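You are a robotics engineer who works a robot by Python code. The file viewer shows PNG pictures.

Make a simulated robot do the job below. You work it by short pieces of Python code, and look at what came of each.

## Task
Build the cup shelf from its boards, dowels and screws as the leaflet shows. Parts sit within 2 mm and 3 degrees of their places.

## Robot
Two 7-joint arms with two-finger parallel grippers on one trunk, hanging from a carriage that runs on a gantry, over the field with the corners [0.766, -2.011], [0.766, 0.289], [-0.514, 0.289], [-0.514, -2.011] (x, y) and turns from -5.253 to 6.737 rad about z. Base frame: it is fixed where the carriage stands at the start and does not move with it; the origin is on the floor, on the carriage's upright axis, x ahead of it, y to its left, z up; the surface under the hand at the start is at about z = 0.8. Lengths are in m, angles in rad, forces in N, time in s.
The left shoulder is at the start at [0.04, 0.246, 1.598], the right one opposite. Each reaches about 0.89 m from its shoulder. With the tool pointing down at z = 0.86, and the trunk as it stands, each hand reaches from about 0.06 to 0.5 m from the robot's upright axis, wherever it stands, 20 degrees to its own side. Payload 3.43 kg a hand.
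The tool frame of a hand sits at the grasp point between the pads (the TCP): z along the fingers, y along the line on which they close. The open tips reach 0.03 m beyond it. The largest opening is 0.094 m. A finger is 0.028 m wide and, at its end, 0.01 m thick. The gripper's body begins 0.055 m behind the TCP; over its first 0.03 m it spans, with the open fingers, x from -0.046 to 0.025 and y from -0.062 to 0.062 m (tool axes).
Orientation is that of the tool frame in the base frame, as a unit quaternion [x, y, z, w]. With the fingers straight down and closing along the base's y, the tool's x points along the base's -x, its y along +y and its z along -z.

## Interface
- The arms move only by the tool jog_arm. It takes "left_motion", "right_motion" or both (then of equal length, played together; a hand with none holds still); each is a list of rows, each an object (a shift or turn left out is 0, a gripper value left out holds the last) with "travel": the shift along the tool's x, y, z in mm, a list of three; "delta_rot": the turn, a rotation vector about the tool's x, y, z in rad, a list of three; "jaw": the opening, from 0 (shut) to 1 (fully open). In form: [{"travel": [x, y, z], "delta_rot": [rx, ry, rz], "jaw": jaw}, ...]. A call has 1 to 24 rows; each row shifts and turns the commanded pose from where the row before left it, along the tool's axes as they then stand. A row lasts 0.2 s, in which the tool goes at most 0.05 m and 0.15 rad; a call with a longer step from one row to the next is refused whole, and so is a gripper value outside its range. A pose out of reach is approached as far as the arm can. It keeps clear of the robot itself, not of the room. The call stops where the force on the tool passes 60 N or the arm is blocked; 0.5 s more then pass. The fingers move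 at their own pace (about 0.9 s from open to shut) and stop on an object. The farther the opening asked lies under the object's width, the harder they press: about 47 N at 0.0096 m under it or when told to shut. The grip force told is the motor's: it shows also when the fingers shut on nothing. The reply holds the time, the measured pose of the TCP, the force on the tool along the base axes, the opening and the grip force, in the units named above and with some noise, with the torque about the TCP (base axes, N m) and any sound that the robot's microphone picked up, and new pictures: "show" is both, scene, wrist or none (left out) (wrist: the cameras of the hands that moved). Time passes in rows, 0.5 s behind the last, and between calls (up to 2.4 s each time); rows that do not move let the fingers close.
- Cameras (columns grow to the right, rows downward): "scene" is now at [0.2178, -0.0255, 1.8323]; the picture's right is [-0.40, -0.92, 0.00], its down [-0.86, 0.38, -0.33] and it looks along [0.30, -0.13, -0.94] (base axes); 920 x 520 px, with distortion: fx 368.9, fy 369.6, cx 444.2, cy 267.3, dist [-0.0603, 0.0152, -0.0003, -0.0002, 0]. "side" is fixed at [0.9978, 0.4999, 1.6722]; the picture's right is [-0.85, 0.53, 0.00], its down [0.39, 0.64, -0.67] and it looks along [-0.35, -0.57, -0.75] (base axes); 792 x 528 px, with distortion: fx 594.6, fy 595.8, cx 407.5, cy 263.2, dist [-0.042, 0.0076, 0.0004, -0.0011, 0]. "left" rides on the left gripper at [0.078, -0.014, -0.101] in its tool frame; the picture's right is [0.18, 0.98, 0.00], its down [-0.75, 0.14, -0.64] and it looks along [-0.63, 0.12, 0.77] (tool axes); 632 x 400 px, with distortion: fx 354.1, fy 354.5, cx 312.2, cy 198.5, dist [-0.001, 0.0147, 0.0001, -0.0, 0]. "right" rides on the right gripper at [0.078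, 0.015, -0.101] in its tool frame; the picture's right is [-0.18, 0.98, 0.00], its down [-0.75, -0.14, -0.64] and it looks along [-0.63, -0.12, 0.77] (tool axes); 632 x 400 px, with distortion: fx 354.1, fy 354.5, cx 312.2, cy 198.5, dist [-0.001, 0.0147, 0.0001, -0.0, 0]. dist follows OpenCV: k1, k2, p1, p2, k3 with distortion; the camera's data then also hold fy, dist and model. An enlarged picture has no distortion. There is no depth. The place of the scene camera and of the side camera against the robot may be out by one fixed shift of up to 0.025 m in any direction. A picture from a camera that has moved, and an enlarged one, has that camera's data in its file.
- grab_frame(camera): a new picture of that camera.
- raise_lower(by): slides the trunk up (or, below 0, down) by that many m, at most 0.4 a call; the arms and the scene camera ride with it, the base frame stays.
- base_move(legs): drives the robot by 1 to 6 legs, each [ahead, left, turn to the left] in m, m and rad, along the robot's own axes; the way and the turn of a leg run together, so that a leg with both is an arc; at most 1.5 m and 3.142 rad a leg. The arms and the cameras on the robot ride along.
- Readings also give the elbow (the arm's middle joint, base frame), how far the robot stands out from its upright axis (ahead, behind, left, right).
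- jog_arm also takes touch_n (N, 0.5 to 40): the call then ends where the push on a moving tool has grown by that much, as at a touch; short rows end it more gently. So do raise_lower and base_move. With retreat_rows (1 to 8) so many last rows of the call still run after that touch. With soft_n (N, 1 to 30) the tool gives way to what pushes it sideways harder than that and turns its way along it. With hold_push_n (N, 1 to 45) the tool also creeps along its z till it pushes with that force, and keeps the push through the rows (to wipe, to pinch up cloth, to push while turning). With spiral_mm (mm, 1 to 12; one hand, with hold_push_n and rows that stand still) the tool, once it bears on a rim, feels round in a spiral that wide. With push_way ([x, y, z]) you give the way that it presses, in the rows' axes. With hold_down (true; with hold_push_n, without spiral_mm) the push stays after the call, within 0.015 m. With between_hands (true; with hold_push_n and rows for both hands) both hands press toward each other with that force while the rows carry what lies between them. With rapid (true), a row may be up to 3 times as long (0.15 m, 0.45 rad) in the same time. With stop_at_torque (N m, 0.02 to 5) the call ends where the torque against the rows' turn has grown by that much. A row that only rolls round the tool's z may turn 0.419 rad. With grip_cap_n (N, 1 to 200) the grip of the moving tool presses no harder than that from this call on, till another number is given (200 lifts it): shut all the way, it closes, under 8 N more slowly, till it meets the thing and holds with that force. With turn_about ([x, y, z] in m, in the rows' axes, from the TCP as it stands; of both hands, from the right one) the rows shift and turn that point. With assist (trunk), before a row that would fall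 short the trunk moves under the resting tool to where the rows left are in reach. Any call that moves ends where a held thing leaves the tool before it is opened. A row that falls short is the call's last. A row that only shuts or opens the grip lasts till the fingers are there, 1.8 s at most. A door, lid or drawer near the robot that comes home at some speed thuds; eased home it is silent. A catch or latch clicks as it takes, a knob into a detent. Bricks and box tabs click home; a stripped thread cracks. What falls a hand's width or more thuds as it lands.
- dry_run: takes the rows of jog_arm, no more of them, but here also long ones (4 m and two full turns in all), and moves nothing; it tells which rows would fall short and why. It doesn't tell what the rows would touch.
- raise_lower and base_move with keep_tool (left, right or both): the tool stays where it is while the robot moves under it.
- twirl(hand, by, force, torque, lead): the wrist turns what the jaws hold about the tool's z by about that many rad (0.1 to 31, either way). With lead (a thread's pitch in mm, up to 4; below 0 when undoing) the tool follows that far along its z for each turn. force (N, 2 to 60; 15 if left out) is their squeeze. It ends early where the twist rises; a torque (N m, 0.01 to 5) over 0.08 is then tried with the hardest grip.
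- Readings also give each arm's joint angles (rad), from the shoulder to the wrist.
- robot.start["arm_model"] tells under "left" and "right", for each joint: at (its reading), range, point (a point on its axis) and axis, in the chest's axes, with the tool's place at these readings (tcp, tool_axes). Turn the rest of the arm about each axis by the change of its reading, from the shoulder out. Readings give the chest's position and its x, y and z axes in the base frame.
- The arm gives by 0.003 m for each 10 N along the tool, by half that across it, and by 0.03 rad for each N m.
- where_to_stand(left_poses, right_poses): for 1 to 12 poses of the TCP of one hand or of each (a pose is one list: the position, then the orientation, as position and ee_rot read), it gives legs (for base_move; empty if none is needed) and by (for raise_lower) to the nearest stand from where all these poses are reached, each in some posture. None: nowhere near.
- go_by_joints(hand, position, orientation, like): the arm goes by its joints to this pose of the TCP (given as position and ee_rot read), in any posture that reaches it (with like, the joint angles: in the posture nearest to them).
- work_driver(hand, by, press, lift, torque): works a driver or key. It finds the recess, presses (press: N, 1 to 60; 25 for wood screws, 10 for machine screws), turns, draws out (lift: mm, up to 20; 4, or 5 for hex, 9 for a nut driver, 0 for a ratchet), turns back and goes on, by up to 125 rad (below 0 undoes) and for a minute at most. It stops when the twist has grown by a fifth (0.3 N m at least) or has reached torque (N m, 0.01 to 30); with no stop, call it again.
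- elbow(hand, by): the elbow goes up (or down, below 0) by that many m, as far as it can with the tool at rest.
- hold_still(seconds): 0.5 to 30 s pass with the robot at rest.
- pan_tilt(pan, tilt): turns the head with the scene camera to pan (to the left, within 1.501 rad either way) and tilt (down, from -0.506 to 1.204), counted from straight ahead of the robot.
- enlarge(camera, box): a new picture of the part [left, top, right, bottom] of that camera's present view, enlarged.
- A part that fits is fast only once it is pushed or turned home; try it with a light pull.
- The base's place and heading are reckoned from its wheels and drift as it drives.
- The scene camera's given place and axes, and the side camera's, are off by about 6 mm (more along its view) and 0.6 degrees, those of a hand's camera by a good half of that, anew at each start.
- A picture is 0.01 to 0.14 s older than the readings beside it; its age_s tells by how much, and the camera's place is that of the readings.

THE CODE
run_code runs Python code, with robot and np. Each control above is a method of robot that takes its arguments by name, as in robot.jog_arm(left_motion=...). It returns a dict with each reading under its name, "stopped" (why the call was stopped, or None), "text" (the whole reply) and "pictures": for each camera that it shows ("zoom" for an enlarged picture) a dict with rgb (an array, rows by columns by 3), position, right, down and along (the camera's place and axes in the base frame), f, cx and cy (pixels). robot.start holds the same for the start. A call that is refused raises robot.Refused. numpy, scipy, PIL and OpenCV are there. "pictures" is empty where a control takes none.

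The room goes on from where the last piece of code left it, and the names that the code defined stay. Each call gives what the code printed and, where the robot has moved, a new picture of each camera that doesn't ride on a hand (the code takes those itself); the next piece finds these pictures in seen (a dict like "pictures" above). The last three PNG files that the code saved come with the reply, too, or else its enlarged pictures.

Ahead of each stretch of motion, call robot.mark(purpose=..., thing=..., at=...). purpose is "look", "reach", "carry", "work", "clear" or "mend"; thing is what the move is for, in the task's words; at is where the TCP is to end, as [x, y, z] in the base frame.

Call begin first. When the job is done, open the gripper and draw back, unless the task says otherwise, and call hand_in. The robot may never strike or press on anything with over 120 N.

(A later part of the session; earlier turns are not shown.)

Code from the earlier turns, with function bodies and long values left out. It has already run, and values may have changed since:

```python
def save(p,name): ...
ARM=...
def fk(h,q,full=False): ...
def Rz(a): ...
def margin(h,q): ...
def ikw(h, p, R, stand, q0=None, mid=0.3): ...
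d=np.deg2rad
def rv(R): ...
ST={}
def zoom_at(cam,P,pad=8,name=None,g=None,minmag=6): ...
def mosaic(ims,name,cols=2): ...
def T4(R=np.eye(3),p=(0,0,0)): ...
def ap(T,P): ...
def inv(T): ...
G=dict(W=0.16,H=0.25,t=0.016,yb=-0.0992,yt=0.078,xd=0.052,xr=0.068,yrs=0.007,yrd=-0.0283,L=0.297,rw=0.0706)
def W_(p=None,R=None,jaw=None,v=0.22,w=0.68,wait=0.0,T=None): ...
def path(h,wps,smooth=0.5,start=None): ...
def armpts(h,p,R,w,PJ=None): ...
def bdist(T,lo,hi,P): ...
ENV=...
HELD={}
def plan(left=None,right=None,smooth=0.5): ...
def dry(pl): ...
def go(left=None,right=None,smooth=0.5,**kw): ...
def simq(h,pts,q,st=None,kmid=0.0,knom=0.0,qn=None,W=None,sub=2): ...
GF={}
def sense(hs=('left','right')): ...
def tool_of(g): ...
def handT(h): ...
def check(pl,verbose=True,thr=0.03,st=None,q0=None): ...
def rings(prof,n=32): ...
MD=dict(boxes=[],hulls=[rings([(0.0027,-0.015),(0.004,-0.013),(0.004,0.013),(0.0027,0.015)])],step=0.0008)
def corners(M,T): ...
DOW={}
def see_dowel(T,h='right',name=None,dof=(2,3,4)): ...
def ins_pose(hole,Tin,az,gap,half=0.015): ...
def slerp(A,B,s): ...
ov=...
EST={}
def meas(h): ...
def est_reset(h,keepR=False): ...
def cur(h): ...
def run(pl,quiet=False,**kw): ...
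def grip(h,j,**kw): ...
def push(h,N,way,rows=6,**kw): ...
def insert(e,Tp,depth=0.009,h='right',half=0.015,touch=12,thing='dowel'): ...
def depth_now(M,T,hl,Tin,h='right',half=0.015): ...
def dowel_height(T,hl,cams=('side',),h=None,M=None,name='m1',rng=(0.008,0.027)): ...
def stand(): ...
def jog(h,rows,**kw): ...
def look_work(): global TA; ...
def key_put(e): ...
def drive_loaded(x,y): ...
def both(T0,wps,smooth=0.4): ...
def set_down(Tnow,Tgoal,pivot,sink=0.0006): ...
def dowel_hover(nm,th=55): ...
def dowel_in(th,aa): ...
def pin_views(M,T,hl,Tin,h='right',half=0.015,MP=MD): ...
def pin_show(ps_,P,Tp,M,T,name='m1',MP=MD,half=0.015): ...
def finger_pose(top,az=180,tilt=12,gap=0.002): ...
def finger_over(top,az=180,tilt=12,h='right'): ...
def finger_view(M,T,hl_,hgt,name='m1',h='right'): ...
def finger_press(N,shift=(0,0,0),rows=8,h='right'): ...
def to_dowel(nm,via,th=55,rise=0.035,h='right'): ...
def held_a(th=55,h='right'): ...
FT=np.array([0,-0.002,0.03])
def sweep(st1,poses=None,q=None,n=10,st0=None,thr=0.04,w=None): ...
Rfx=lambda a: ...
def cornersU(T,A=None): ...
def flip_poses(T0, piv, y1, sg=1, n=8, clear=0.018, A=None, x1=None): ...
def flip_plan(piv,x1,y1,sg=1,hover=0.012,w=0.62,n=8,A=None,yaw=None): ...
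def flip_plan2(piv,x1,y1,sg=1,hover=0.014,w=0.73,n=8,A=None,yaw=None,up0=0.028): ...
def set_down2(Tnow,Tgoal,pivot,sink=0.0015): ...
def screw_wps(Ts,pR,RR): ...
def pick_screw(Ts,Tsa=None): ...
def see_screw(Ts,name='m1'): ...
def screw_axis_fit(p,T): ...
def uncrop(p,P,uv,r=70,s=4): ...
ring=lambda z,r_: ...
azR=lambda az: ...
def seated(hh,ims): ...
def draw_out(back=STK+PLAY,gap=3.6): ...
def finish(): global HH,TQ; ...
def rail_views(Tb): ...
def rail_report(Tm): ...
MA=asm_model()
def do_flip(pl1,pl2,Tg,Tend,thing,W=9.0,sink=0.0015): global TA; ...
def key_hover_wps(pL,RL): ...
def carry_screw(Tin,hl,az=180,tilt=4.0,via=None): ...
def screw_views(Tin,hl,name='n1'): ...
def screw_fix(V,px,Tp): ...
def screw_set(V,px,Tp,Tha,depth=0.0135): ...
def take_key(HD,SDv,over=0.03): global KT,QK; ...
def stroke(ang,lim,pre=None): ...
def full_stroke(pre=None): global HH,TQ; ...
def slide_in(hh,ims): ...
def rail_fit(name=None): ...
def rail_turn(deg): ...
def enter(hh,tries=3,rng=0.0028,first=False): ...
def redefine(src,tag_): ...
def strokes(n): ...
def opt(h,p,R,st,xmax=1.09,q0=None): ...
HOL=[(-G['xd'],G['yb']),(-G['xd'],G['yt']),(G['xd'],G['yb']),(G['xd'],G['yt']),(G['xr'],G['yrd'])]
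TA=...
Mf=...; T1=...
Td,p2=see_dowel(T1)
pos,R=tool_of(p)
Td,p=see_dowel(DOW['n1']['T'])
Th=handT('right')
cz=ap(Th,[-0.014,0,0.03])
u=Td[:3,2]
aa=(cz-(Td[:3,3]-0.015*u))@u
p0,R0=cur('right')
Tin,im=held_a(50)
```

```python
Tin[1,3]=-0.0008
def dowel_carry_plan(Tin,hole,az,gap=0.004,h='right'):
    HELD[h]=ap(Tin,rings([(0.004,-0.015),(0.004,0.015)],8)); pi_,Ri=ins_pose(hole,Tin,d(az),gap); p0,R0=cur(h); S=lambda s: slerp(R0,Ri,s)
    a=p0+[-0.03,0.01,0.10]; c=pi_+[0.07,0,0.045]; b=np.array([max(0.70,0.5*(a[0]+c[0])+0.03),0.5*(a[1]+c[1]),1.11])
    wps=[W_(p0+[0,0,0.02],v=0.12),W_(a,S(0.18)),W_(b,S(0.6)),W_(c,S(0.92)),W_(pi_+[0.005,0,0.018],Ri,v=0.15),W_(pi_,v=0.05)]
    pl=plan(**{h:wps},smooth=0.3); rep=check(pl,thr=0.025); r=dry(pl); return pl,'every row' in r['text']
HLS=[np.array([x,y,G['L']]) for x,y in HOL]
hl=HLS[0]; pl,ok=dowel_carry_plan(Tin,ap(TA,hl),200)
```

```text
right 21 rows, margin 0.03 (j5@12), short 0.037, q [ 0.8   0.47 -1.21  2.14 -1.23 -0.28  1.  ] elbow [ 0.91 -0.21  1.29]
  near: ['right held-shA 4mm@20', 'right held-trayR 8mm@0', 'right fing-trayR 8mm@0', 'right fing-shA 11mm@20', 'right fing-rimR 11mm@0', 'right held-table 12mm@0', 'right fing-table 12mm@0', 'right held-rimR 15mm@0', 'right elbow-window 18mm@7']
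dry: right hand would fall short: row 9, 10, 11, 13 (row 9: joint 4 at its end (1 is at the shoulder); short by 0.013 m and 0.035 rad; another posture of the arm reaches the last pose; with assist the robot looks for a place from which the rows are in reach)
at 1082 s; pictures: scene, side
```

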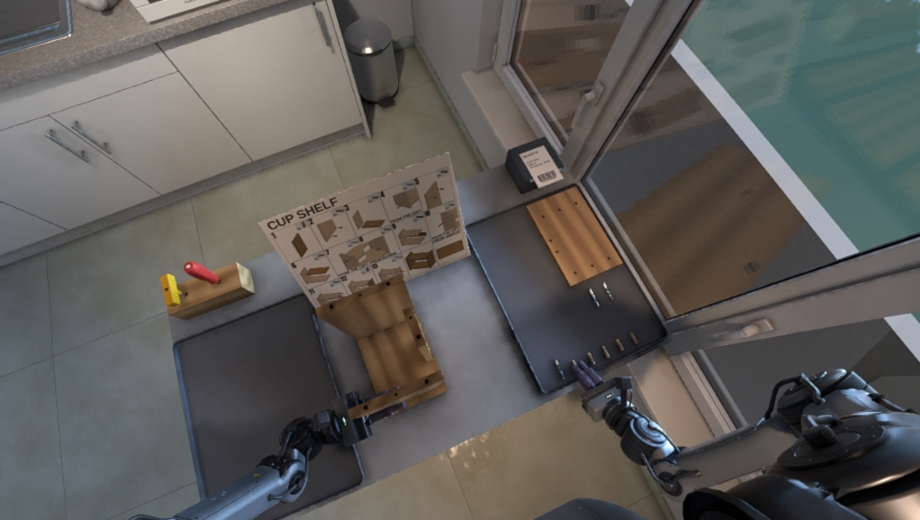

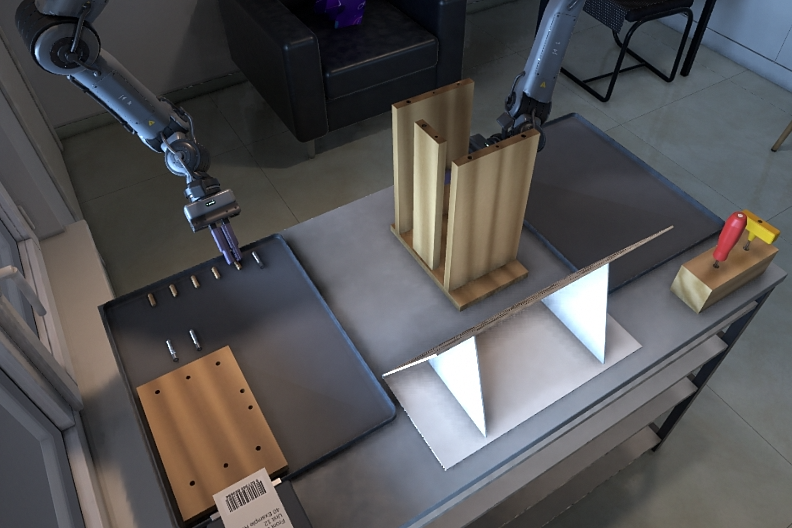

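```python
def path_score(h,pts,q0=None,st=None):
    st=st or stand(); Rb=Rz(st[2]); c=np.array([st[0],st[1],st[3]]); Q=simq(h,pts,ST[h+'_joint angles'] if q0 is None else q0,st,kmid=0.04,knom=0.01)
    m=min(margin(h,q[:7]).min() for q in Q); ex=max((fk(h,q[:7],True)[2][3]@Rb.T+c)[0] for q in Q)
    return m-10*Q[:,7].max(),ex,Q
def carry_wps(p0,R0,pi_,Ri,ya,za,sa,yb,zb,sb,xb=0.71):
    S=lambda s: slerp(R0,Ri,s); a=np.array([p0[0]*0.6+0.4*0.80,ya,za]); c=pi_+[0.06,0.3*max(0,yb-pi_[1]),0.04]
    return [W_(p0+[0,0.004,0.02],v=0.12),W_(a,S(sa)),W_([xb,yb,zb],S(sb)),W_(c,S(0.96)),W_(pi_+[0.004,0,0.016],Ri,v=0.15),W_(pi_,v=0.05)]
import itertools,time
t0=time.time(); p0,R0=cur('right'); res_=[]
for az,ya,za,sa,yb,sb in itertools.product((200,220),(-0.27,-0.2),(0.92,),(0.25,0.4),(-0.2,-0.12),(0.7,0.85)):
    pi_,Ri=ins_pose(ap(TA,hl),Tin,d(az),0.004); pts=path('right',carry_wps(p0,R0,pi_,Ri,ya,za,sa,yb,1.11,sb),0.3); m,ex,Q=path_score('right',pts); res_.append((round(m,2),round(ex,3),len(pts),az,ya,za,sa,yb,sb))
for a in sorted(res_,reverse=True)[:12]: print(a)
print(time.time()-t0)
```

```text
(np.float64(0.11), np.float64(1.096), 20, 220, -0.27, 0.92, 0.25, -0.2, 0.7)
(np.float64(0.09), np.float64(1.088), 22, 220, -0.2, 0.92, 0.4, -0.2, 0.7)
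(np.float64(0.08), np.float64(1.091), 21, 200, -0.2, 0.92, 0.25, -0.2, 0.7)
(np.float64(0.07), np.float64(1.094), 21, 220, -0.27, 0.92, 0.25, -0.12, 0.7)
(np.float64(0.07), np.float64(1.089), 21, 220, -0.2, 0.92, 0.25, -0.2, 0.7)
(np.float64(0.06), np.float64(1.099), 23, 200, -0.27, 0.92, 0.4, -0.2, 0.85)
(np.float64(0.06), np.float64(1.099), 22, 200, -0.27, 0.92, 0.4, -0.2, 0.7)
(np.float64(0.06), np.float64(1.097), 24, 200, -0.27, 0.92, 0.4, -0.12, 0.7)
(np.float64(0.06), np.float64(1.096), 23, 220, -0.27, 0.92, 0.4, -0.12, 0.85)
(np.float64(0.06), np.float64(1.096), 23, 220, -0.27, 0.92, 0.4, -0.12, 0.7)
(np.float64(0.06), np.float64(1.089), 23, 200, -0.2, 0.92, 0.4, -0.12, 0.7)
(np.float64(0.06), np.float64(1.086), 21, 220, -0.2, 0.92, 0.25, -0.12, 0.7)
2.1146774291992188
at 1082 s; pictures: none, as the robot has not moved
```

```python
print(ARM['right']['rng'])
res_=[]
for az,ya,za,sa,yb,zb,sb in itertools.product((200,225),(-0.28,-0.2),(0.92,1.0),(0.1,0.25),(-0.2,-0.1),(1.11,1.15),(0.45,0.6,0.75)):
    pi_,Ri=ins_pose(ap(TA,hl),Tin,d(az),0.004); pts=path('right',carry_wps(p0,R0,pi_,Ri,ya,za,sa,yb,zb,sb),0.3); m,ex,Q=path_score('right',pts); mg=np.array([margin('right',q[:7]) for q in Q])
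    res_.append((float(round(m,2)),float(round(ex,3)),len(pts),az,ya,za,sa,yb,zb,sb,int(mg.min(0).argmin()+1),int(mg.min(1).argmin())))
for a in sorted(res_,reverse=True)[:12]: print(a)
a=sorted(res_,reverse=True)[0]; pi_,Ri=ins_pose(ap(TA,hl),Tin,d(a[3]),0.004); pl=plan(right=carry_wps(p0,R0,pi_,Ri,*a[4:10]),smooth=0.3); check(pl,thr=0.03); dry(pl); print(np.round(path_score('right',pl['right'])[2],2))
```

```text
[[-1.1519  2.9671]
 [-0.4014  2.5656]
 [-2.5656  2.5656]
 [ 0.0349  2.5133]
 [-1.4661  1.4661]
 [-2.0071  2.0071]
 [-3.002   3.002 ]]
(0.2, 1.085, 25, 200, -0.2, 0.92, 0.1, -0.1, 1.15, 0.45, 5, 13)
(0.17, 1.091, 24, 200, -0.28, 0.92, 0.1, -0.1, 1.15, 0.45, 4, 8)
(0.15, 1.089, 21, 225, -0.2, 0.92, 0.1, -0.2, 1.11, 0.6, 5, 10)
(0.14, 1.1, 24, 200, -0.2, 1.0, 0.1, -0.1, 1.15, 0.45, 5, 10)
(0.13, 1.106, 24, 225, -0.2, 1.0, 0.25, -0.1, 1.15, 0.45, 5, 13)
(0.13, 1.099, 23, 225, -0.28, 1.0, 0.1, -0.1, 1.11, 0.45, 4, 7)
(0.13, 1.09, 21, 200, -0.28, 0.92, 0.1, -0.1, 1.11, 0.6, 5, 12)
(0.13, 1.088, 24, 225, -0.2, 0.92, 0.25, -0.1, 1.15, 0.45, 5, 13)
(0.12, 1.106, 22, 200, -0.2, 1.0, 0.25, -0.1, 1.15, 0.6, 5, 12)
(0.12, 1.1, 24, 225, -0.2, 1.0, 0.1, -0.1, 1.15, 0.45, 5, 10)
(0.12, 1.096, 25, 200, -0.28, 0.92, 0.25, -0.1, 1.15, 0.45, 5, 11)
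(0.12, 1.094, 20, 225, -0.28, 0.92, 0.1, -0.2, 1.11, 0.6, 5, 9)
right 25 rows, margin 0.20 (j5@13), short 0.000, q [ 1.03  0.52 -1.47  2.16 -1.01 -0.21  1.05] elbow [ 0.92 -0.17  1.34]
  near: ['right held-shA 4mm@24', 'right held-trayR 8mm@0', 'right fing-trayR 8mm@0', 'right fing-shA 11mm@24', 'right fing-rimR 11mm@0', 'right held-table 12mm@0', 'right fing-table 12mm@0', 'right held-rimR 17mm@0', 'right held-rail 20mm@16']
dry: every row is in reach
[[-0.18  0.88 -1.67  1.38  1.2  -0.25 -2.01  0.  ]
 [-0.16  0.93 -1.66  1.5   1.17 -0.29 -2.05  0.  ]
 [-0.1   1.   -1.63  1.64  1.08 -0.36 -2.06  0.  ]
 [-0.03  1.05 -1.59  1.75  0.97 -0.45 -2.05  0.  ]
 [ 0.03  1.08 -1.54  1.83  0.85 -0.53 -2.    0.  ]
 [ 0.09  1.12 -1.48  1.93  0.7  -0.64 -1.93  0.  ]
 [ 0.14  1.16 -1.43  2.05  0.54 -0.77 -1.82  0.  ]
 [ 0.2   1.2  -1.33  2.17  0.25 -0.91 -1.58  0.  ]
 [ 0.28  1.19 -1.18  2.25 -0.26 -1.   -1.13  0.  ]
 [ 0.36  1.09 -1.    2.28 -0.88 -0.99 -0.62  0.  ]
 [ 0.87  1.02 -1.36  2.29 -1.19 -0.83 -0.08  0.  ]
 [ 1.33  0.93 -1.72  2.3  -1.19 -0.6   0.21  0.  ]
 [ 1.36  0.88 -1.66  2.28 -1.25 -0.47  0.34  0.  ]
 [ 1.36  0.83 -1.62  2.27 -1.27 -0.37  0.47  0.  ]
 [ 1.35  0.8  -1.58  2.26 -1.26 -0.28  0.58  0.  ]
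 [ 1.33  0.77 -1.55  2.26 -1.24 -0.21  0.67  0.  ]
 [ 1.3   0.74 -1.52  2.25 -1.21 -0.14  0.77  0.  ]
 [ 1.26  0.72 -1.49  2.24 -1.17 -0.09  0.87  0.  ]
 [ 1.23  0.7  -1.46  2.23 -1.13 -0.06  0.95  0.  ]
 [ 1.18  0.67 -1.44  2.23 -1.08 -0.05  1.03  0.  ]
 [ 1.14  0.62 -1.44  2.22 -1.06 -0.09  1.07  0.  ]
 [ 1.09  0.56 -1.45  2.2  -1.03 -0.15  1.09  0.  ]
 [ 1.06  0.53 -1.47  2.18 -1.02 -0.19  1.09  0.  ]
 [ 1.04  0.52 -1.47  2.17 -1.01 -0.2   1.07  0.  ]
 [ 1.03  0.52 -1.47  2.16 -1.01 -0.21  1.05  0.  ]]
at 1082 s; pictures: scene, side
```

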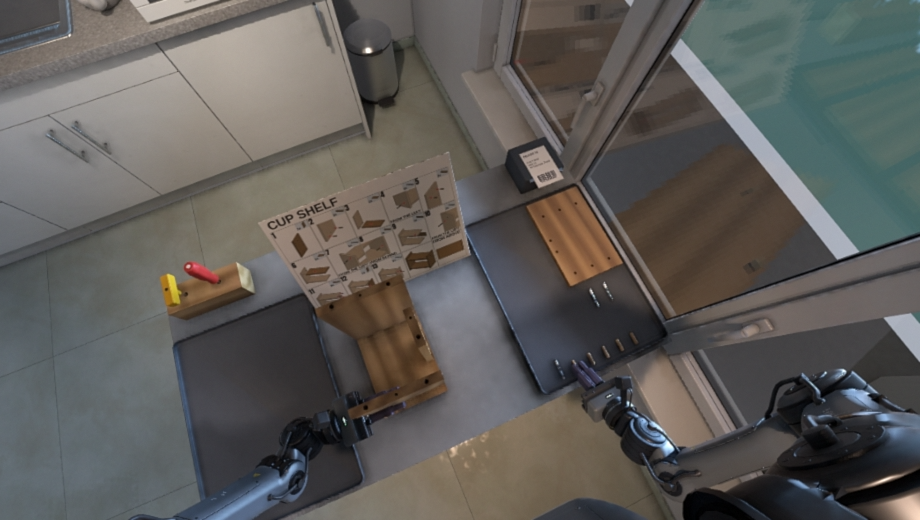

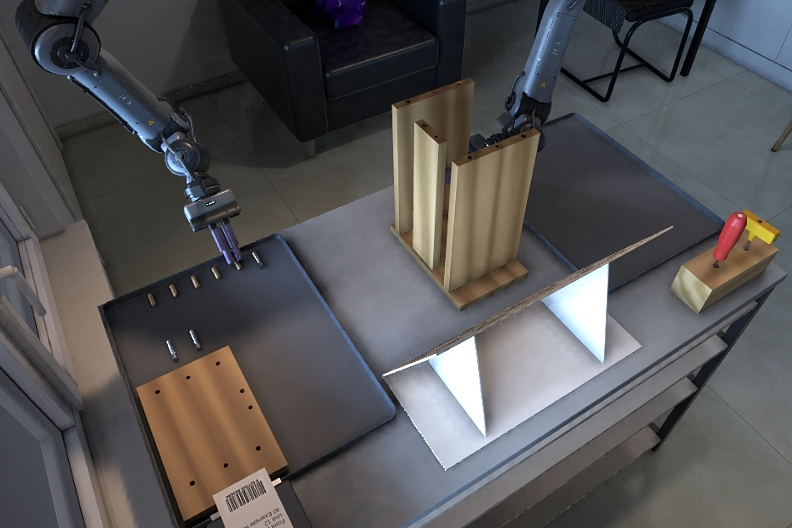

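```python
def fkw(h,q,st=None):
    st=st or stand(); Rb=Rz(st[2]); c=np.array([st[0],st[1],st[3]]); p,R=fk(h,q); return Rb@p+c,Rb@R
def joint_wps(h,qa,qb,pa,Ra,pb,Rb_,n=5,bow=(0,0,0),st=None):
    # waypoints between two poses along the straight joint path (model errors blended out), optionally bowed
    ea=pa-fkw(h,qa,st)[0]; eb=pb-fkw(h,qb,st)[0]; out=[]
    for s in np.linspace(0,1,n+2)[1:-1]:
        p,R=fkw(h,qa+(qb-qa)*s,st); out.append(W_(p+ea*(1-s)+eb*s+np.array(bow)*np.sin(np.pi*s),R))
    return out
pi_,Ri=ins_pose(ap(TA,hl),Tin,d(200),0.004); pa=p0+[0,0.004,0.04]; pb=pi_+[0.01,0,0.03]
qa=ikw('right',pa,R0,stand(),ST['right_joint angles'],mid=0)[0]; qb=opt('right',pb,Ri,stand())[1]; print(qa,qb)
for w in joint_wps('right',qa,qb,pa,R0,pb,Ri,7): print(np.round(w['p'],3),np.round(w['R'][:,2],2),np.round(w['R'][:,0],2))
```

```text
[-0.1722  0.9588 -1.697   1.5361  1.2366 -0.2762 -2.08  ] [ 0.9865  0.5295 -1.3231  2.2205 -1.1444 -0.1854  1.116 ]
[ 0.793 -0.285  0.863] [-0.21  0.71 -0.67] [0.41 0.69 0.6 ]
[ 0.692 -0.228  0.884] [-0.43  0.63 -0.64] [0.64 0.72 0.27]
[ 0.6   -0.189  0.931] [-0.63  0.51 -0.58] [ 0.68  0.72 -0.11]
[ 0.526 -0.173  0.993] [-0.78  0.34 -0.52] [ 0.59  0.68 -0.43]
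[ 0.477 -0.177  1.058] [-0.86  0.14 -0.5 ] [ 0.48  0.58 -0.66]
[ 0.455 -0.196  1.115] [-0.85 -0.05 -0.53] [ 0.45  0.46 -0.77]
[ 0.459 -0.215  1.157] [-0.76 -0.18 -0.63] [ 0.55  0.34 -0.76]
at 1082 s; pictures: none, as the robot has not moved
```

```python
from scipy.optimize import minimize
def bez_path(h,qa,qb,st=None,clear=0.035,xmax=1.085,mmin=0.25,n=12,w=0.03,seed=0,envs=None):
    st=st or stand(); Rb=Rz(st[2]); c=np.array([st[0],st[1],st[3]]); S=np.linspace(0,1,n+1); E={k:v for k,v in ENV.items() if k in (envs or ('sideL','shA','shB','rail','sideR','leaflet','rimR','rimRl','trayR','table','window','handle','pins'))}
    def qs(x): return [(1-s)**2*qa+2*s*(1-s)*(0.5*(qa+qb)+x)+s*s*qb for s in S]
    def cl(q):
        pos,Rt,P,X=fk(h,q,True); p,R=Rb@pos+c,Rb@Rt; parts=armpts(h,p,R,w,None)
        if h in HELD: parts['held']=(HELD[h]@R.T+p,0)
        Pp=np.vstack([v[0][::max(1,len(v[0])//24)] for v in parts.values()]); rr=np.concatenate([np.full(len(v[0][::max(1,len(v[0])//24)]),v[1]) for v in parts.values()])
        return p,R,min((bdist(T,lo,hi,Pp)-rr).min() for T,lo,hi in E.values()),(Rb@P[3]+c)[0]
    c0,c1=cl(qa)[2],cl(qb)[2]
    def f(x):
        Q=qs(x); O=[cl(q) for q in Q]; P=np.array([o[0] for o in O]); L=np.linalg.norm(np.diff(P,axis=0),axis=1).sum()+0.15*sum(np.linalg.norm(rv(O[i][1].T@O[i+1][1])) for i in range(n))
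        pen=sum(max(0,min(clear,c0+0.15*s,c1+0.1*(1-s))-o[2])*30+max(0,o[3]-xmax)*20+max(0,min(mmin,margin(h,qa).min(),margin(h,qb).min())-margin(h,q).min())*2 for s,o,q in list(zip(S,O,Q))[1:-1])
        return L+pen+0.03*x@x
    best=None
    for x0 in ([0,0.8,0,0.5,0,0,0],[0.5,0.8,-0.5,0.3,0,0,0]):
        r=minimize(f,np.array(x0,float),method='Powell',options=dict(maxfev=350,xtol=0.03,ftol=0.005))
        if best is None or r.fun<best.fun: best=r
    print('   path cost %.2f'%best.fun,np.round(best.x,2)); return qs(best.x)
def bez_wps(h,Q,pa,pb,st=None,**kw):
    ea=pa-fkw(h,Q[0],st)[0]; eb=pb-fkw(h,Q[-1],st)[0]; n=len(Q)-1
    return [W_(fkw(h,q,st)[0]+ea*(1-i/n)+eb*i/n,fkw(h,q,st)[1],**kw) for i,q in enumerate(Q)][1:-1]
t0=time.time(); Q=bez_path('right',qa,qb); print(time.time()-t0)
for q in Q: print(np.round(fkw('right',q)[0],3),np.round(q,2))
pl=plan(right=[W_(pa,v=0.14)]+bez_wps('right',Q,pa,pb)+[W_(pb,Ri),W_(pi_+[0,0,0.01],v=0.12),W_(pi_,v=0.05)],smooth=0.3); check(pl,thr=0.03); dry(pl); print(np.round(path_score('right',pl['right'])[2],2))
```

```text
path cost 1.24 [ 0.89  0.57 -0.09  0.61 -0.08 -0.35 -0.18]
4.534671783447266
[ 0.893 -0.352  0.874] [-0.17  0.96 -1.7   1.54  1.24 -0.28 -2.08]
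[ 0.851 -0.235  0.9  ] [ 0.06  1.01 -1.68  1.69  1.03 -0.32 -1.84]
[ 0.802 -0.144  0.949] [ 0.27  1.05 -1.66  1.82  0.82 -0.36 -1.6 ]
[ 0.75  -0.082  1.009] [ 0.45  1.07 -1.64  1.93  0.61 -0.38 -1.35]
[ 0.699 -0.049  1.07 ] [ 0.61  1.07 -1.61  2.03  0.41 -0.4  -1.09]
[ 0.652 -0.038  1.122] [ 0.75  1.06 -1.59  2.12  0.2  -0.41 -0.83]
[ 0.61  -0.046  1.163] [ 0.85  1.03 -1.56  2.18  0.   -0.41 -0.57]
[ 0.576 -0.065  1.19 ] [ 0.94  0.99 -1.52  2.23 -0.19 -0.39 -0.3 ]
[ 0.549 -0.091  1.204] [ 1.    0.93 -1.49  2.26 -0.39 -0.37 -0.03]
[ 0.528 -0.121  1.207] [ 1.03  0.85 -1.45  2.28 -0.58 -0.34  0.25]
[ 0.512 -0.153  1.203] [ 1.04  0.76 -1.41  2.27 -0.77 -0.3   0.53]
[ 0.499 -0.187  1.195] [ 1.03  0.65 -1.37  2.26 -0.96 -0.25  0.82]
[ 0.487 -0.225  1.186] [ 0.99  0.53 -1.32  2.22 -1.14 -0.19  1.12]
right 28 rows, margin 0.20 (j5@24), short 0.000, q [ 0.8   0.47 -1.21  2.14 -1.23 -0.28  1.  ] elbow [ 0.91 -0.21  1.29]
  near: ['right held-shA 4mm@27', 'right held-trayR 10mm@0', 'right fing-trayR 10mm@0', 'right fing-shA 11mm@27', 'right fing-rimR 13mm@0', 'right held-table 14mm@0', 'right fing-table 14mm@0', 'right held-rimR 16mm@0', 'right fing-shB 19mm@14', 'right held-shB 29mm@14']
dry: every row is in reach
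[[-0.18  0.88 -1.67  1.39  1.2  -0.25 -2.01  0.  ]
 [-0.18  0.94 -1.67  1.51  1.21 -0.26 -2.06  0.  ]
 [-0.14  0.98 -1.65  1.6   1.16 -0.27 -2.04  0.  ]
 [-0.09  1.   -1.61  1.65  1.08 -0.28 -1.96  0.  ]
 [-0.03  1.02 -1.56  1.7   0.99 -0.29 -1.88  0.  ]
 [ 0.02  1.03 -1.52  1.75  0.9  -0.3  -1.8   0.  ]
 [ 0.07  1.04 -1.48  1.8   0.81 -0.32 -1.72  0.  ]
 [ 0.12  1.05 -1.44  1.84  0.72 -0.33 -1.63  0.  ]
 [ 0.17  1.06 -1.4   1.9   0.62 -0.34 -1.54  0.  ]
 [ 0.22  1.06 -1.36  1.94  0.52 -0.36 -1.43  0.  ]
 [ 0.27  1.06 -1.31  1.99  0.41 -0.37 -1.31  0.  ]
 [ 0.32  1.05 -1.27  2.04  0.29 -0.38 -1.19  0.  ]
 [ 0.38  1.04 -1.23  2.09  0.16 -0.4  -1.04  0.  ]
 [ 0.43  1.03 -1.18  2.13  0.02 -0.41 -0.88  0.  ]
 [ 0.49  1.   -1.15  2.17 -0.14 -0.41 -0.7   0.  ]
 [ 0.56  0.96 -1.11  2.21 -0.31 -0.42 -0.49  0.  ]
 [ 0.61  0.91 -1.09  2.24 -0.47 -0.41 -0.29  0.  ]
 [ 0.66  0.86 -1.08  2.26 -0.62 -0.4  -0.09  0.  ]
 [ 0.71  0.81 -1.08  2.27 -0.76 -0.39  0.11  0.  ]
 [ 0.74  0.76 -1.09  2.27 -0.88 -0.37  0.29  0.  ]
 [ 0.77  0.71 -1.1   2.26 -0.97 -0.35  0.44  0.  ]
 [ 0.8   0.66 -1.11  2.26 -1.06 -0.33  0.61  0.  ]
 [ 0.82  0.6  -1.13  2.25 -1.14 -0.3   0.77  0.  ]
 [ 0.84  0.55 -1.15  2.23 -1.21 -0.27  0.92  0.  ]
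 [ 0.85  0.5  -1.17  2.21 -1.26 -0.24  1.04  0.  ]
 [ 0.83  0.48 -1.19  2.17 -1.26 -0.25  1.04  0.  ]
 [ 0.81  0.47 -1.21  2.14 -1.24 -0.27  1.01  0.  ]
 [ 0.8   0.47 -1.21  2.14 -1.23 -0.28  1.    0.  ]]
at 1082 s; pictures: scene, side
```

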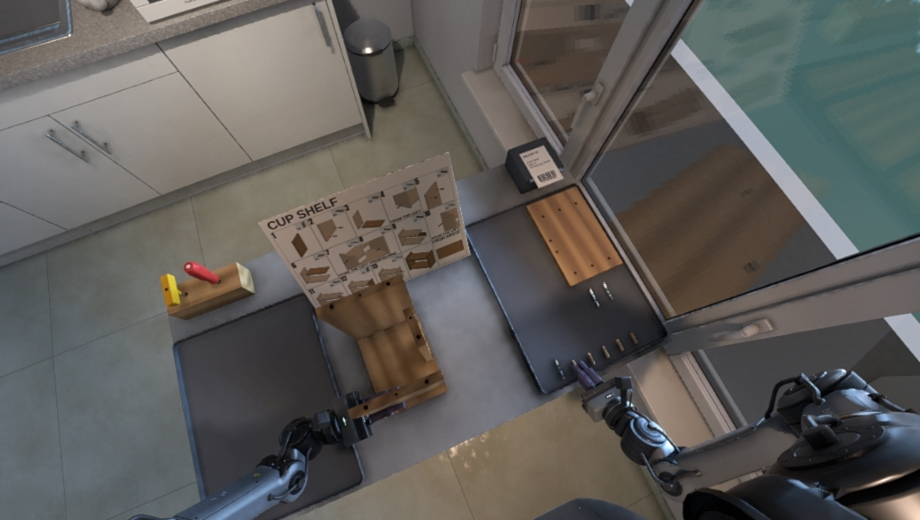

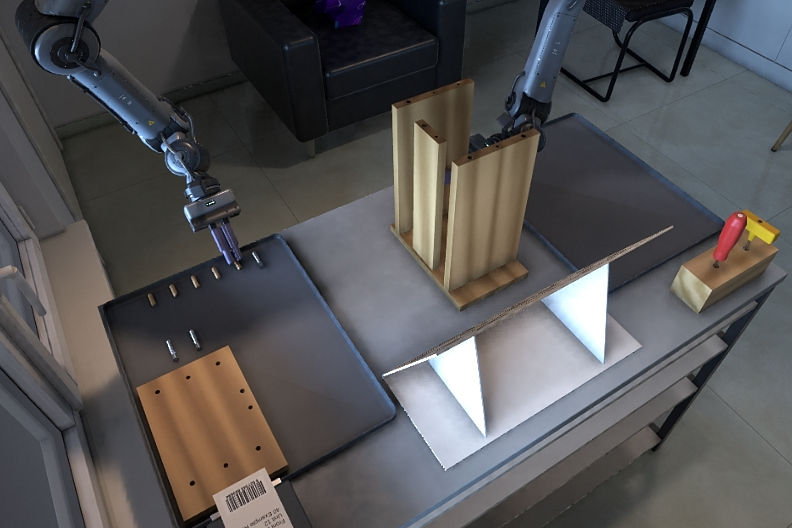

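```python
def pins_env(): ENV['pins']=(TA.copy(),np.array([-0.08,-0.108,0.0]),np.array([0.08,0.087,G['L']+0.012]))
def trip(h,first,pa,Ra,pb,Rb_,last,qb=None,jaw=None,thr=0.025,**kw):
    # first: waypoints that end at (pa,Ra); a curved joint path to (pb,Rb_); last: waypoints after it
    qa=path_score(h,path(h,first,0.2))[2][-1,:7] if first else np.array(ST[h+'_joint angles']); qb=opt(h,pb,Rb_,stand())[1] if qb is None else qb
    Q=bez_path(h,qa,qb,**dict(dict(clear=0.04,mmin=0.18),**kw)); mid=bez_wps(h,Q,pa,pb)
    if jaw is not None: mid[1]['jaw']=jaw
    pl=plan(**{h:first+mid+[W_(pb,Rb_)]+last},smooth=0.3); rep=check(pl,thr=thr); r=dry(pl); n=len(pl[h])
    bad=[k for k,v in rep.items() if v[0]<0.015 and 3<v[1]<n-5]
    return pl,'every row' in r['text'] and not bad
def dowel_out(Tin,hl,az,gap=0.004):
    HELD['right']=ap(Tin,rings([(0.004,-0.015),(0.004,0.015)],8)); pins_env(); pi_,Ri=ins_pose(ap(TA,hl),Tin,d(az),gap); p0,R0=cur('right'); pa=p0+[0,0.004,0.035]
    pl,ok=trip('right',[W_(pa,v=0.14)],pa,R0,pi_+[0.008,0,0.04],Ri,[W_(pi_+[0,0,0.012],v=0.14),W_(pi_,v=0.05)]); ENV.pop('pins')
    if not ok: return False
    robot.mark(purpose='carry',thing='dowel',at=[float(v) for v in pi_]); r=run(pl); return not r['stopped']
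if dowel_out(Tin,hl,205):
    look_work(); Tha,ps_,P=pin_views(MA,TA,hl,Tin); Tp=Tha@Tin; e=ap(TA,hl)-ap(Tp,[0,0,0.015]); print('hole-tip',np.round(1000*e,2),Tp[:3,2],'by pose',np.round(1000*(ap(TA,hl)-ap(handT('right')@Tin,[0,0,0.015])),2)); pin_show(ps_,P,Tp,MA,TA,'m1')
```

```text
path cost 1.28 [ 0.91  0.59 -0.08  0.7  -0.1  -0.54 -0.16]
right 29 rows, margin 0.16 (j5@25), short 0.000, q [ 0.83  0.45 -1.22  2.09 -1.26 -0.21  0.93] elbow [ 0.9  -0.2   1.29]
  near: ['right held-pins -8mm@28', 'right fing-pins -1mm@28', 'right held-shA 4mm@28', 'right held-trayR 10mm@0', 'right fing-trayR 10mm@0', 'right fing-shA 11mm@28', 'right fing-rimR 13mm@0', 'right held-table 14mm@0', 'right fing-table 14mm@0', 'right held-rimR 16mm@0']
dry: every row is in reach
right p [ 0.4737 -0.2239  1.1532] F [0.2, 0.1, 0.3] T [0.0, 0.0, 0.03] w 0.0064 gf 38 q [ 0.94  0.46 -1.35  2.09 -1.15 -0.18  0.96] | off mm [-2.1 -1.3 -2.9] mrad [ 2. -4.  2.]
   ['time: 1089.6'] chest z 1.4952
hole-tip [ 1.72  1.55 -1.66] [ 0.012   0.0015 -0.9999] by pose [ 2.58  1.48 -1.04]
at 1090 s; pictures: scene, side, m1.png
```

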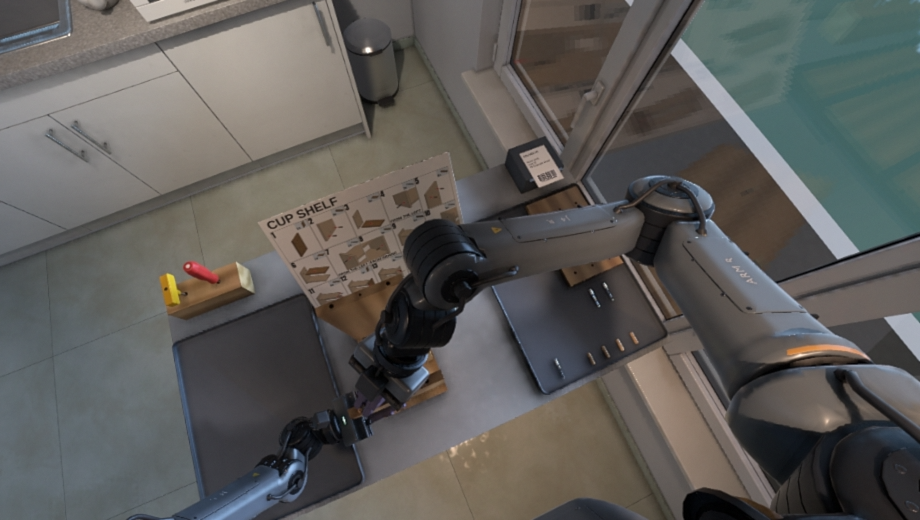

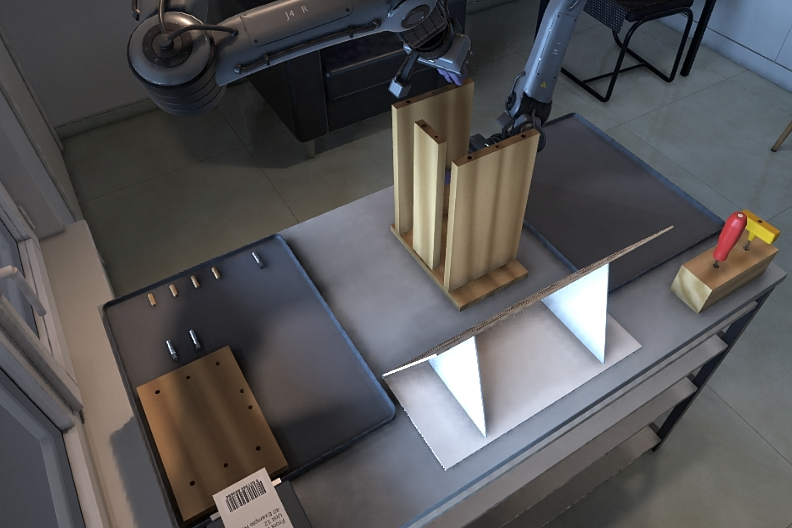

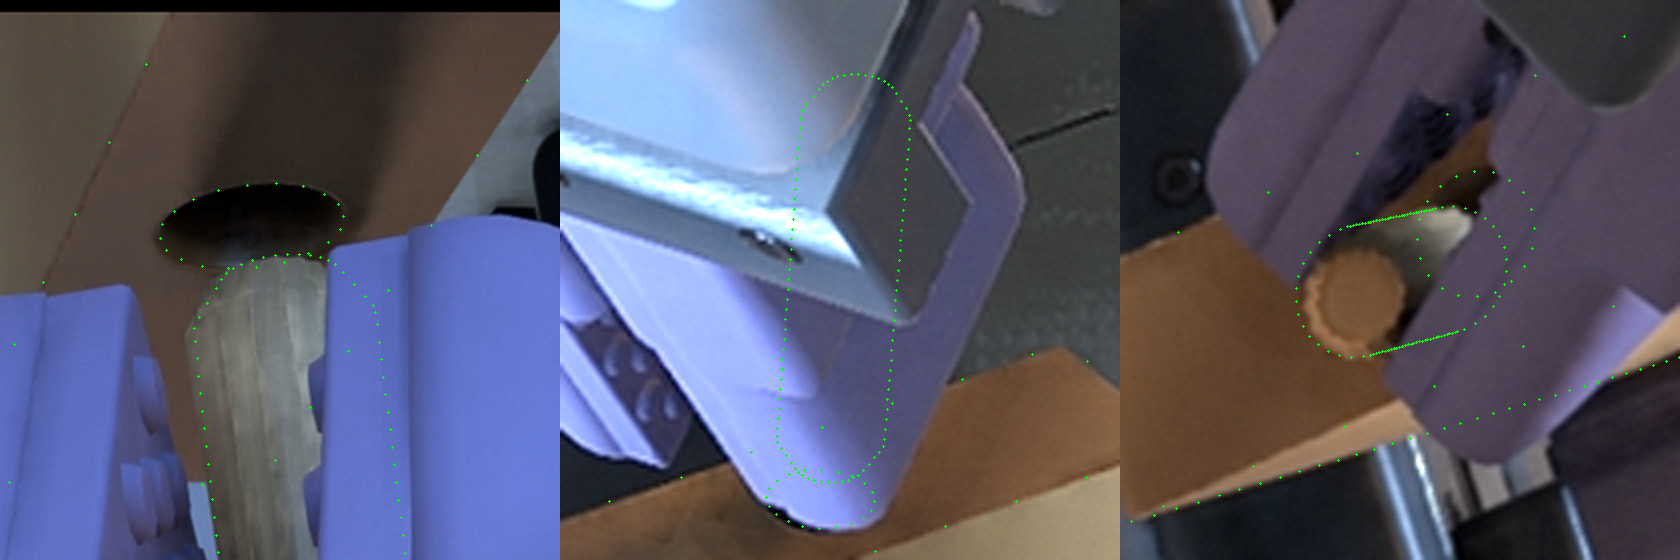

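```python
Tin[1,3]=-0.001; Tp=Tha@Tin; e=ap(TA,hl)-ap(Tp,[0,0,0.015])
r=insert(e,Tp,depth=0.0085,touch=12)
e2,fc,p=depth_now(MA,TA,hl,Tin); save(p['rgb'],'d4.png'); print(FT)
```

```text
right p [ 0.4757 -0.2213  1.1468] F [0.0, -0.4, 6.9] T [-0.06, 0.13, 0.0] w 0.0064 gf 39 q [ 0.92  0.48 -1.35  2.08 -1.13 -0.17  0.92] | off mm [-0.7  0.9  3.5] mrad [-4.  3.  1.]
   ['time: 1091.9'] chest z 1.4953
hole - tip mm [-0.37 -0.61  4.25] front corner from hole [16.9  7.3  2.1]
[ 0.    -0.002  0.03 ]
at 1092 s; pictures: scene, side, d4.png
```

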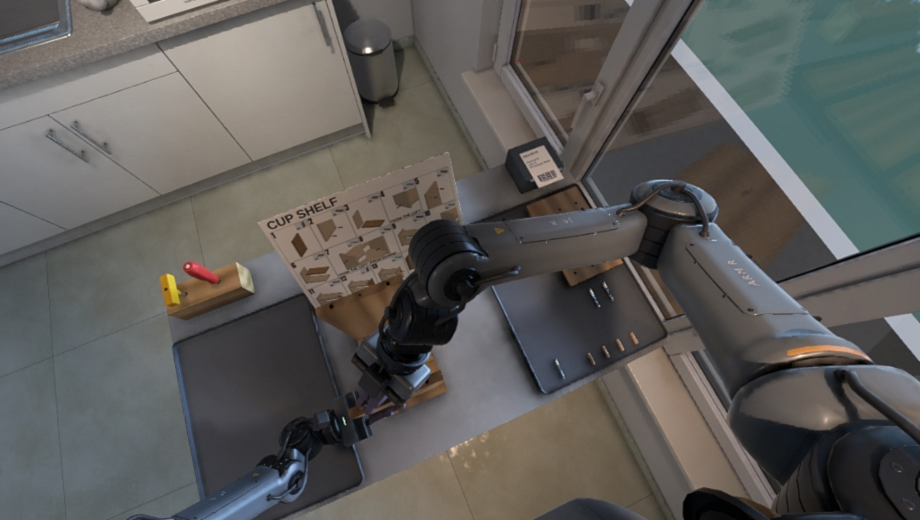

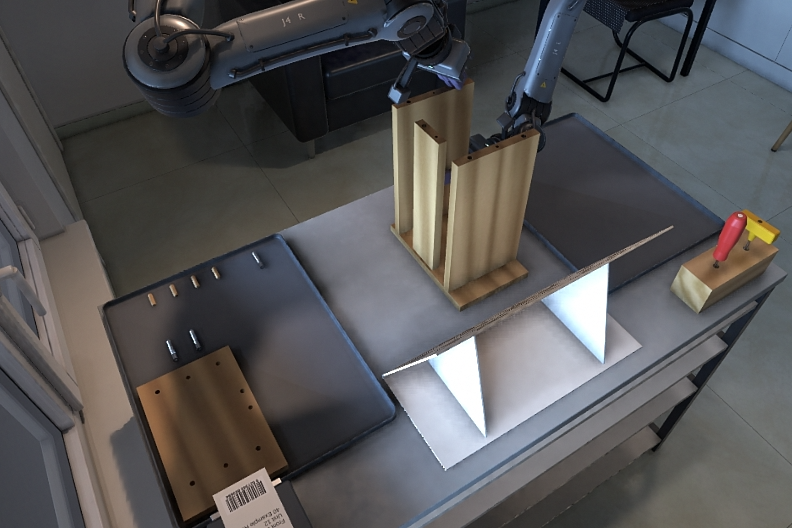

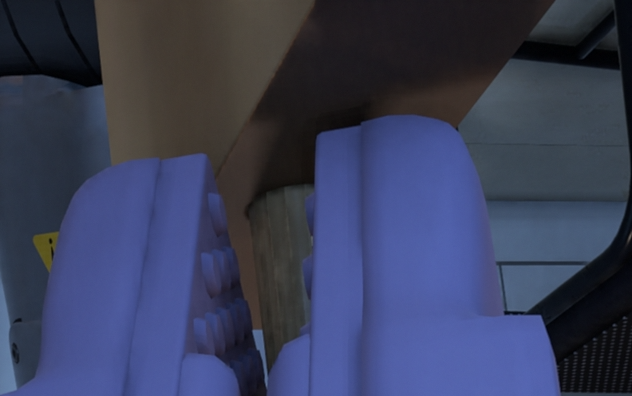

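```python
p0,R0=cur('right'); pe=p0-[0,0,0.0]
print(p0,meas('right')[0],EST['right']['p'])
r=jog('right',[{'travel':list(R0.T@[0,0,-1.7])}]*2); est_reset('right',True); print(ST['right_wrist_force'])
e2,fc,p=depth_now(MA,TA,hl,Tin); hgt=0.03-e2[2]; top=ap(TA,hl)+[0,0,hgt]
t,R=finger_pose(top,205,15); print(opt('right',t,R,stand())); t,R=finger_pose(top-[0,0,0.014],205,25); print(opt('right',t,R,stand()))
```

```text
[ 0.4764 -0.2222  1.1433] [ 0.4757 -0.2213  1.1468] [ 0.4764 -0.2222  1.1433]
[-0.9, -3.5, 10.0]
hole - tip mm [-0.16 -0.62  5.77] front corner from hole [16.7  7.4  0.5]
(np.float64(0.40296430397670946), array([ 1.6072,  0.0818, -1.836 ,  2.1096, -1.0631, -0.0989,  1.546 ]), array([ 0.7788, -0.1009,  1.4994]))
(np.float64(0.39434128918184275), array([ 1.3887,  0.2678, -1.7433,  2.1189, -1.0362, -0.1749,  1.3185]), array([ 0.8412, -0.1128,  1.4293]))
at 1092 s; pictures: scene, side, 3113_zoom.png, 3114_zoom.png, 3115_zoom.png
```

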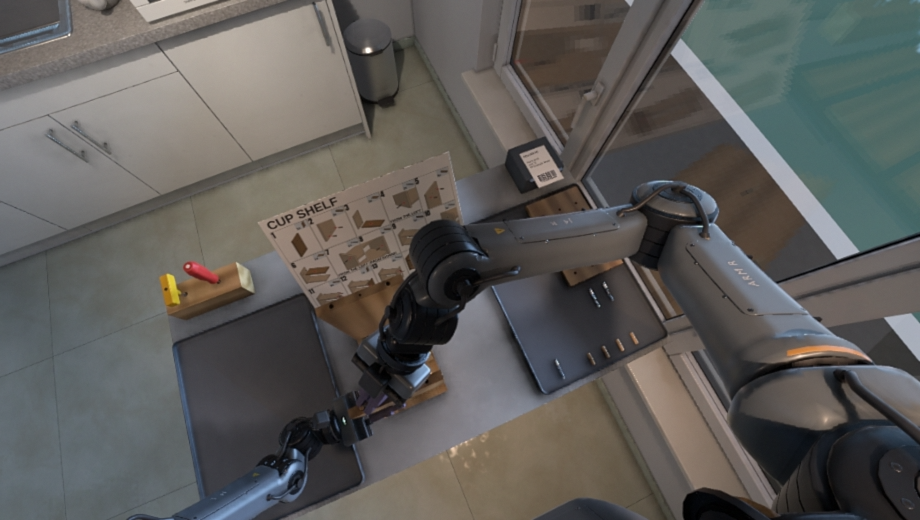

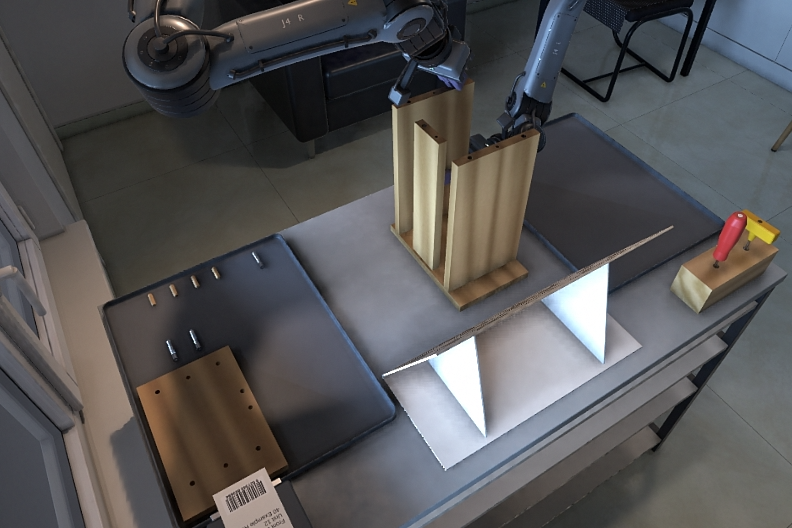

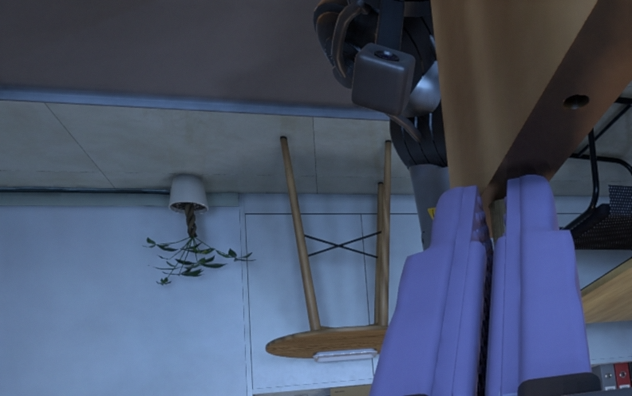

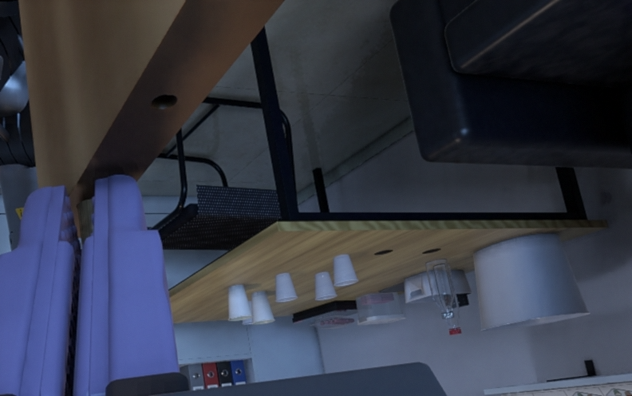

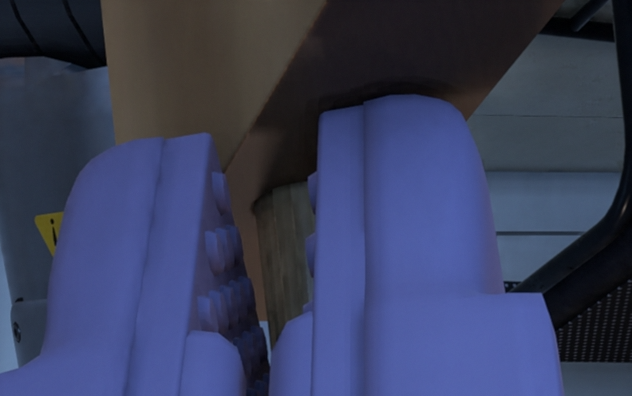

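```python
robot.mark(purpose='work',thing='dowel, pressed home',at=[float(v) for v in finger_pose(top-[0,0,0.013],205,12)[0]])
if finger_over(top,205,12):
    look_work(); e=finger_view(MA,TA,hl,hgt)
```

```text
right 10 rows, margin 0.09 (j5@8), short 0.000, q [ 1.39  0.07 -1.64  2.06 -1.37 -0.19  1.52] elbow [ 0.77 -0.11  1.43]
  near: ['right fing-shA -2mm@0']
dry: every row is in reach
right p [ 0.459  -0.2353  1.1691] F [0.2, -0.2, 0.1] T [0.0, -0.03, 0.01] w 0.0001 gf 36 q [ 1.41  0.06 -1.67  2.06 -1.34 -0.19  1.53] | off mm [ 0.1 -2.9 -0.6] mrad [ 0. -0.  1.]
   ['time: 1095.4'] chest z 1.498
dowel top - fingertip mm [-0.7  2.7 -2.6] by pose [ 0.1  2.2 -1.9]
at 1095 s; pictures: scene, side, m1.png
```

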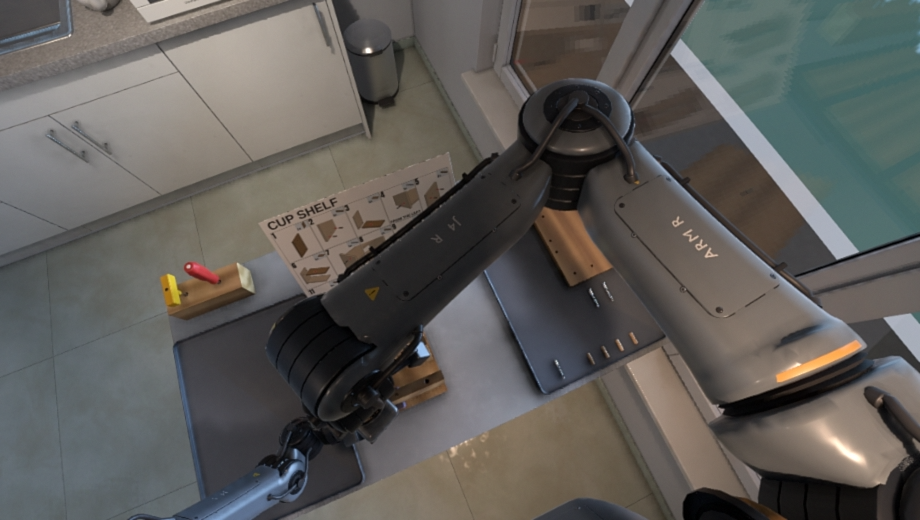

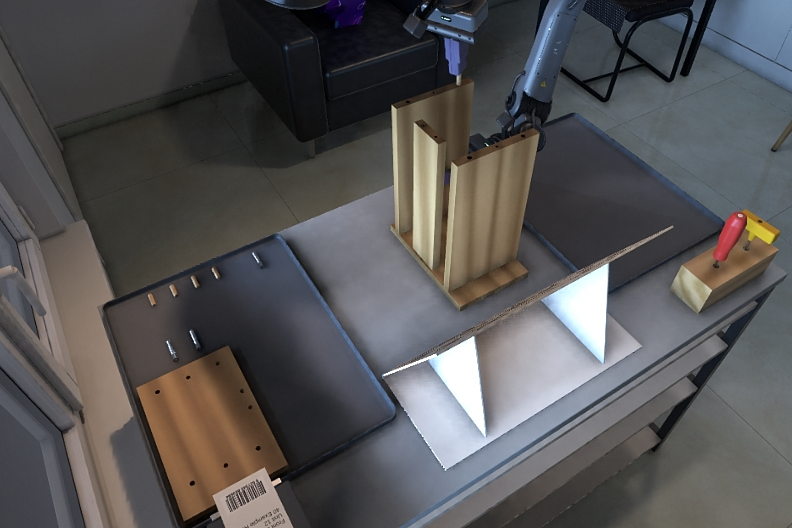

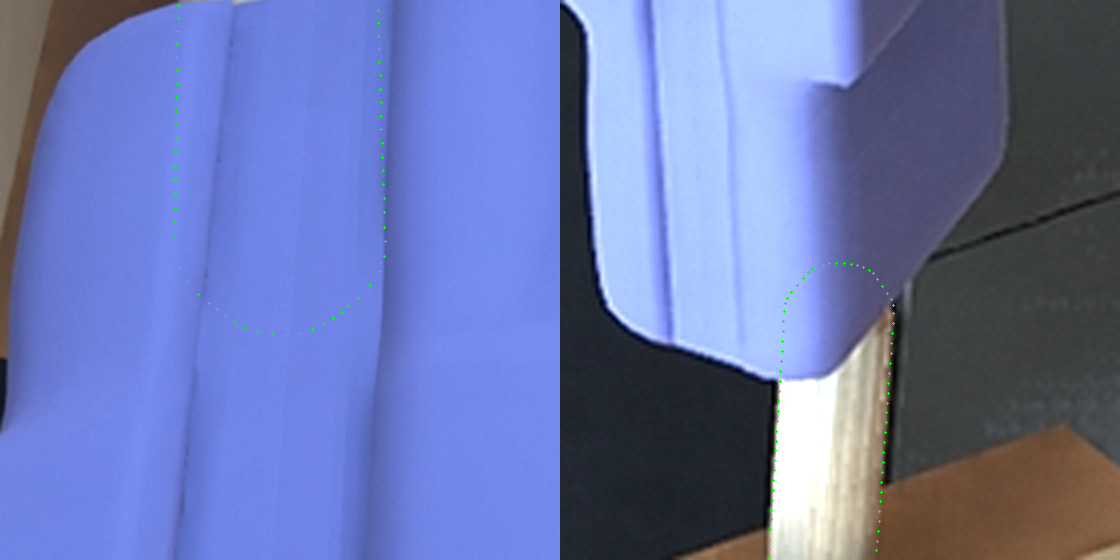

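```python
def dowel_press(e,N=45,rows=8):
    p0,R0=cur('right'); z0=meas('right')[0][2]; sh=np.array([e[0],e[1],0])
    if np.linalg.norm(sh)>0.0012: go(right=[W_(p0+sh+[0,0,min(0,e[2]+0.0012)],v=0.025)],smooth=0.1,quiet=True)
    r=push('right',N,R0.T@[0,0,-1],rows,soft_n=3); z=ap(T4(*meas('right')[::-1]),FT)[2]-ap(TA,hl)[2]
    print('sank %.1f mm; fingertip over the end %.1f mm'%(1000*(z0-meas('right')[0][2]),1000*z),ST['left_wrist_force']); return r
r=dowel_press(e); print(r['text'][:900])
look_work(); out,ims=dowel_height(TA,hl,rng=(0.008,0.027)); save(zoom_at('side',[ap(TA,hl)+[0,0,0.01]],5)['rgb'],'d5.png')
```

```text
right p [ 0.4571 -0.232   1.1538] F [3.8, -2.3, 41.6] T [-0.12, 0.06, -0.06] w 0.0001 gf 36 q [ 1.44  0.06 -1.75  2.04 -1.24 -0.2   1.5 ] | off mm [ 0.8 -0.5 13.7] mrad [-1. 11.  0.]
   ['time: 1098.2'] chest z 1.4982
sank 15.4 mm; fingertip over the end 10.7 mm [-1.7, -3.9, -5.7]
time: 1098.2
left_position: [0.4606, -0.2355, 0.9258]
left_ee_rot: [0.701, -0.001, 0.713, 0.002]
left_wrist_force: [-1.7, -3.9, -5.7]
left_mean force: [-1.42, -1.97, -9.03]
left_wrist_torque: [0.17, 0.62, -0.14]
left_grip_width: 0.02
left_grip_force: 47.2
left_joint angles: [0.504, 0.571, -2.044, 1.1, 0.757, 0.977, -2.246]
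left_elbow: [0.1323, -0.305, 1.2302]
right_position: [0.4569, -0.2325, 1.1537]
right_ee_rot: [0.97, 0.216, -0.108, 0.023]
right_wrist_force: [3.8, -2.3, 41.6]
right_mean force: [3.11, -1.14, 27.98]
right_wrist_torque: [-0.12, 0.06, -0.06]
right_grip_width: 0.0001
right_grip_force: 36.4
right_joint angles: [1.436, 0.058, -1.747, 2.04, -1.244, -0.197, 1.501]
right_elbow: [0.773, -0.1073, 1.4485]
right joints allow a turn about the tool's z of: [1.571, -4.712]
trunk travel left (down, up): [-0.65, 0.131]
robot x, y, heading: [0.5345, -0.4809, 1.569]
stands out: [0.449, 0.
stands out mm [22.8]
at 1098 s; pictures: scene, side, d5.png
```

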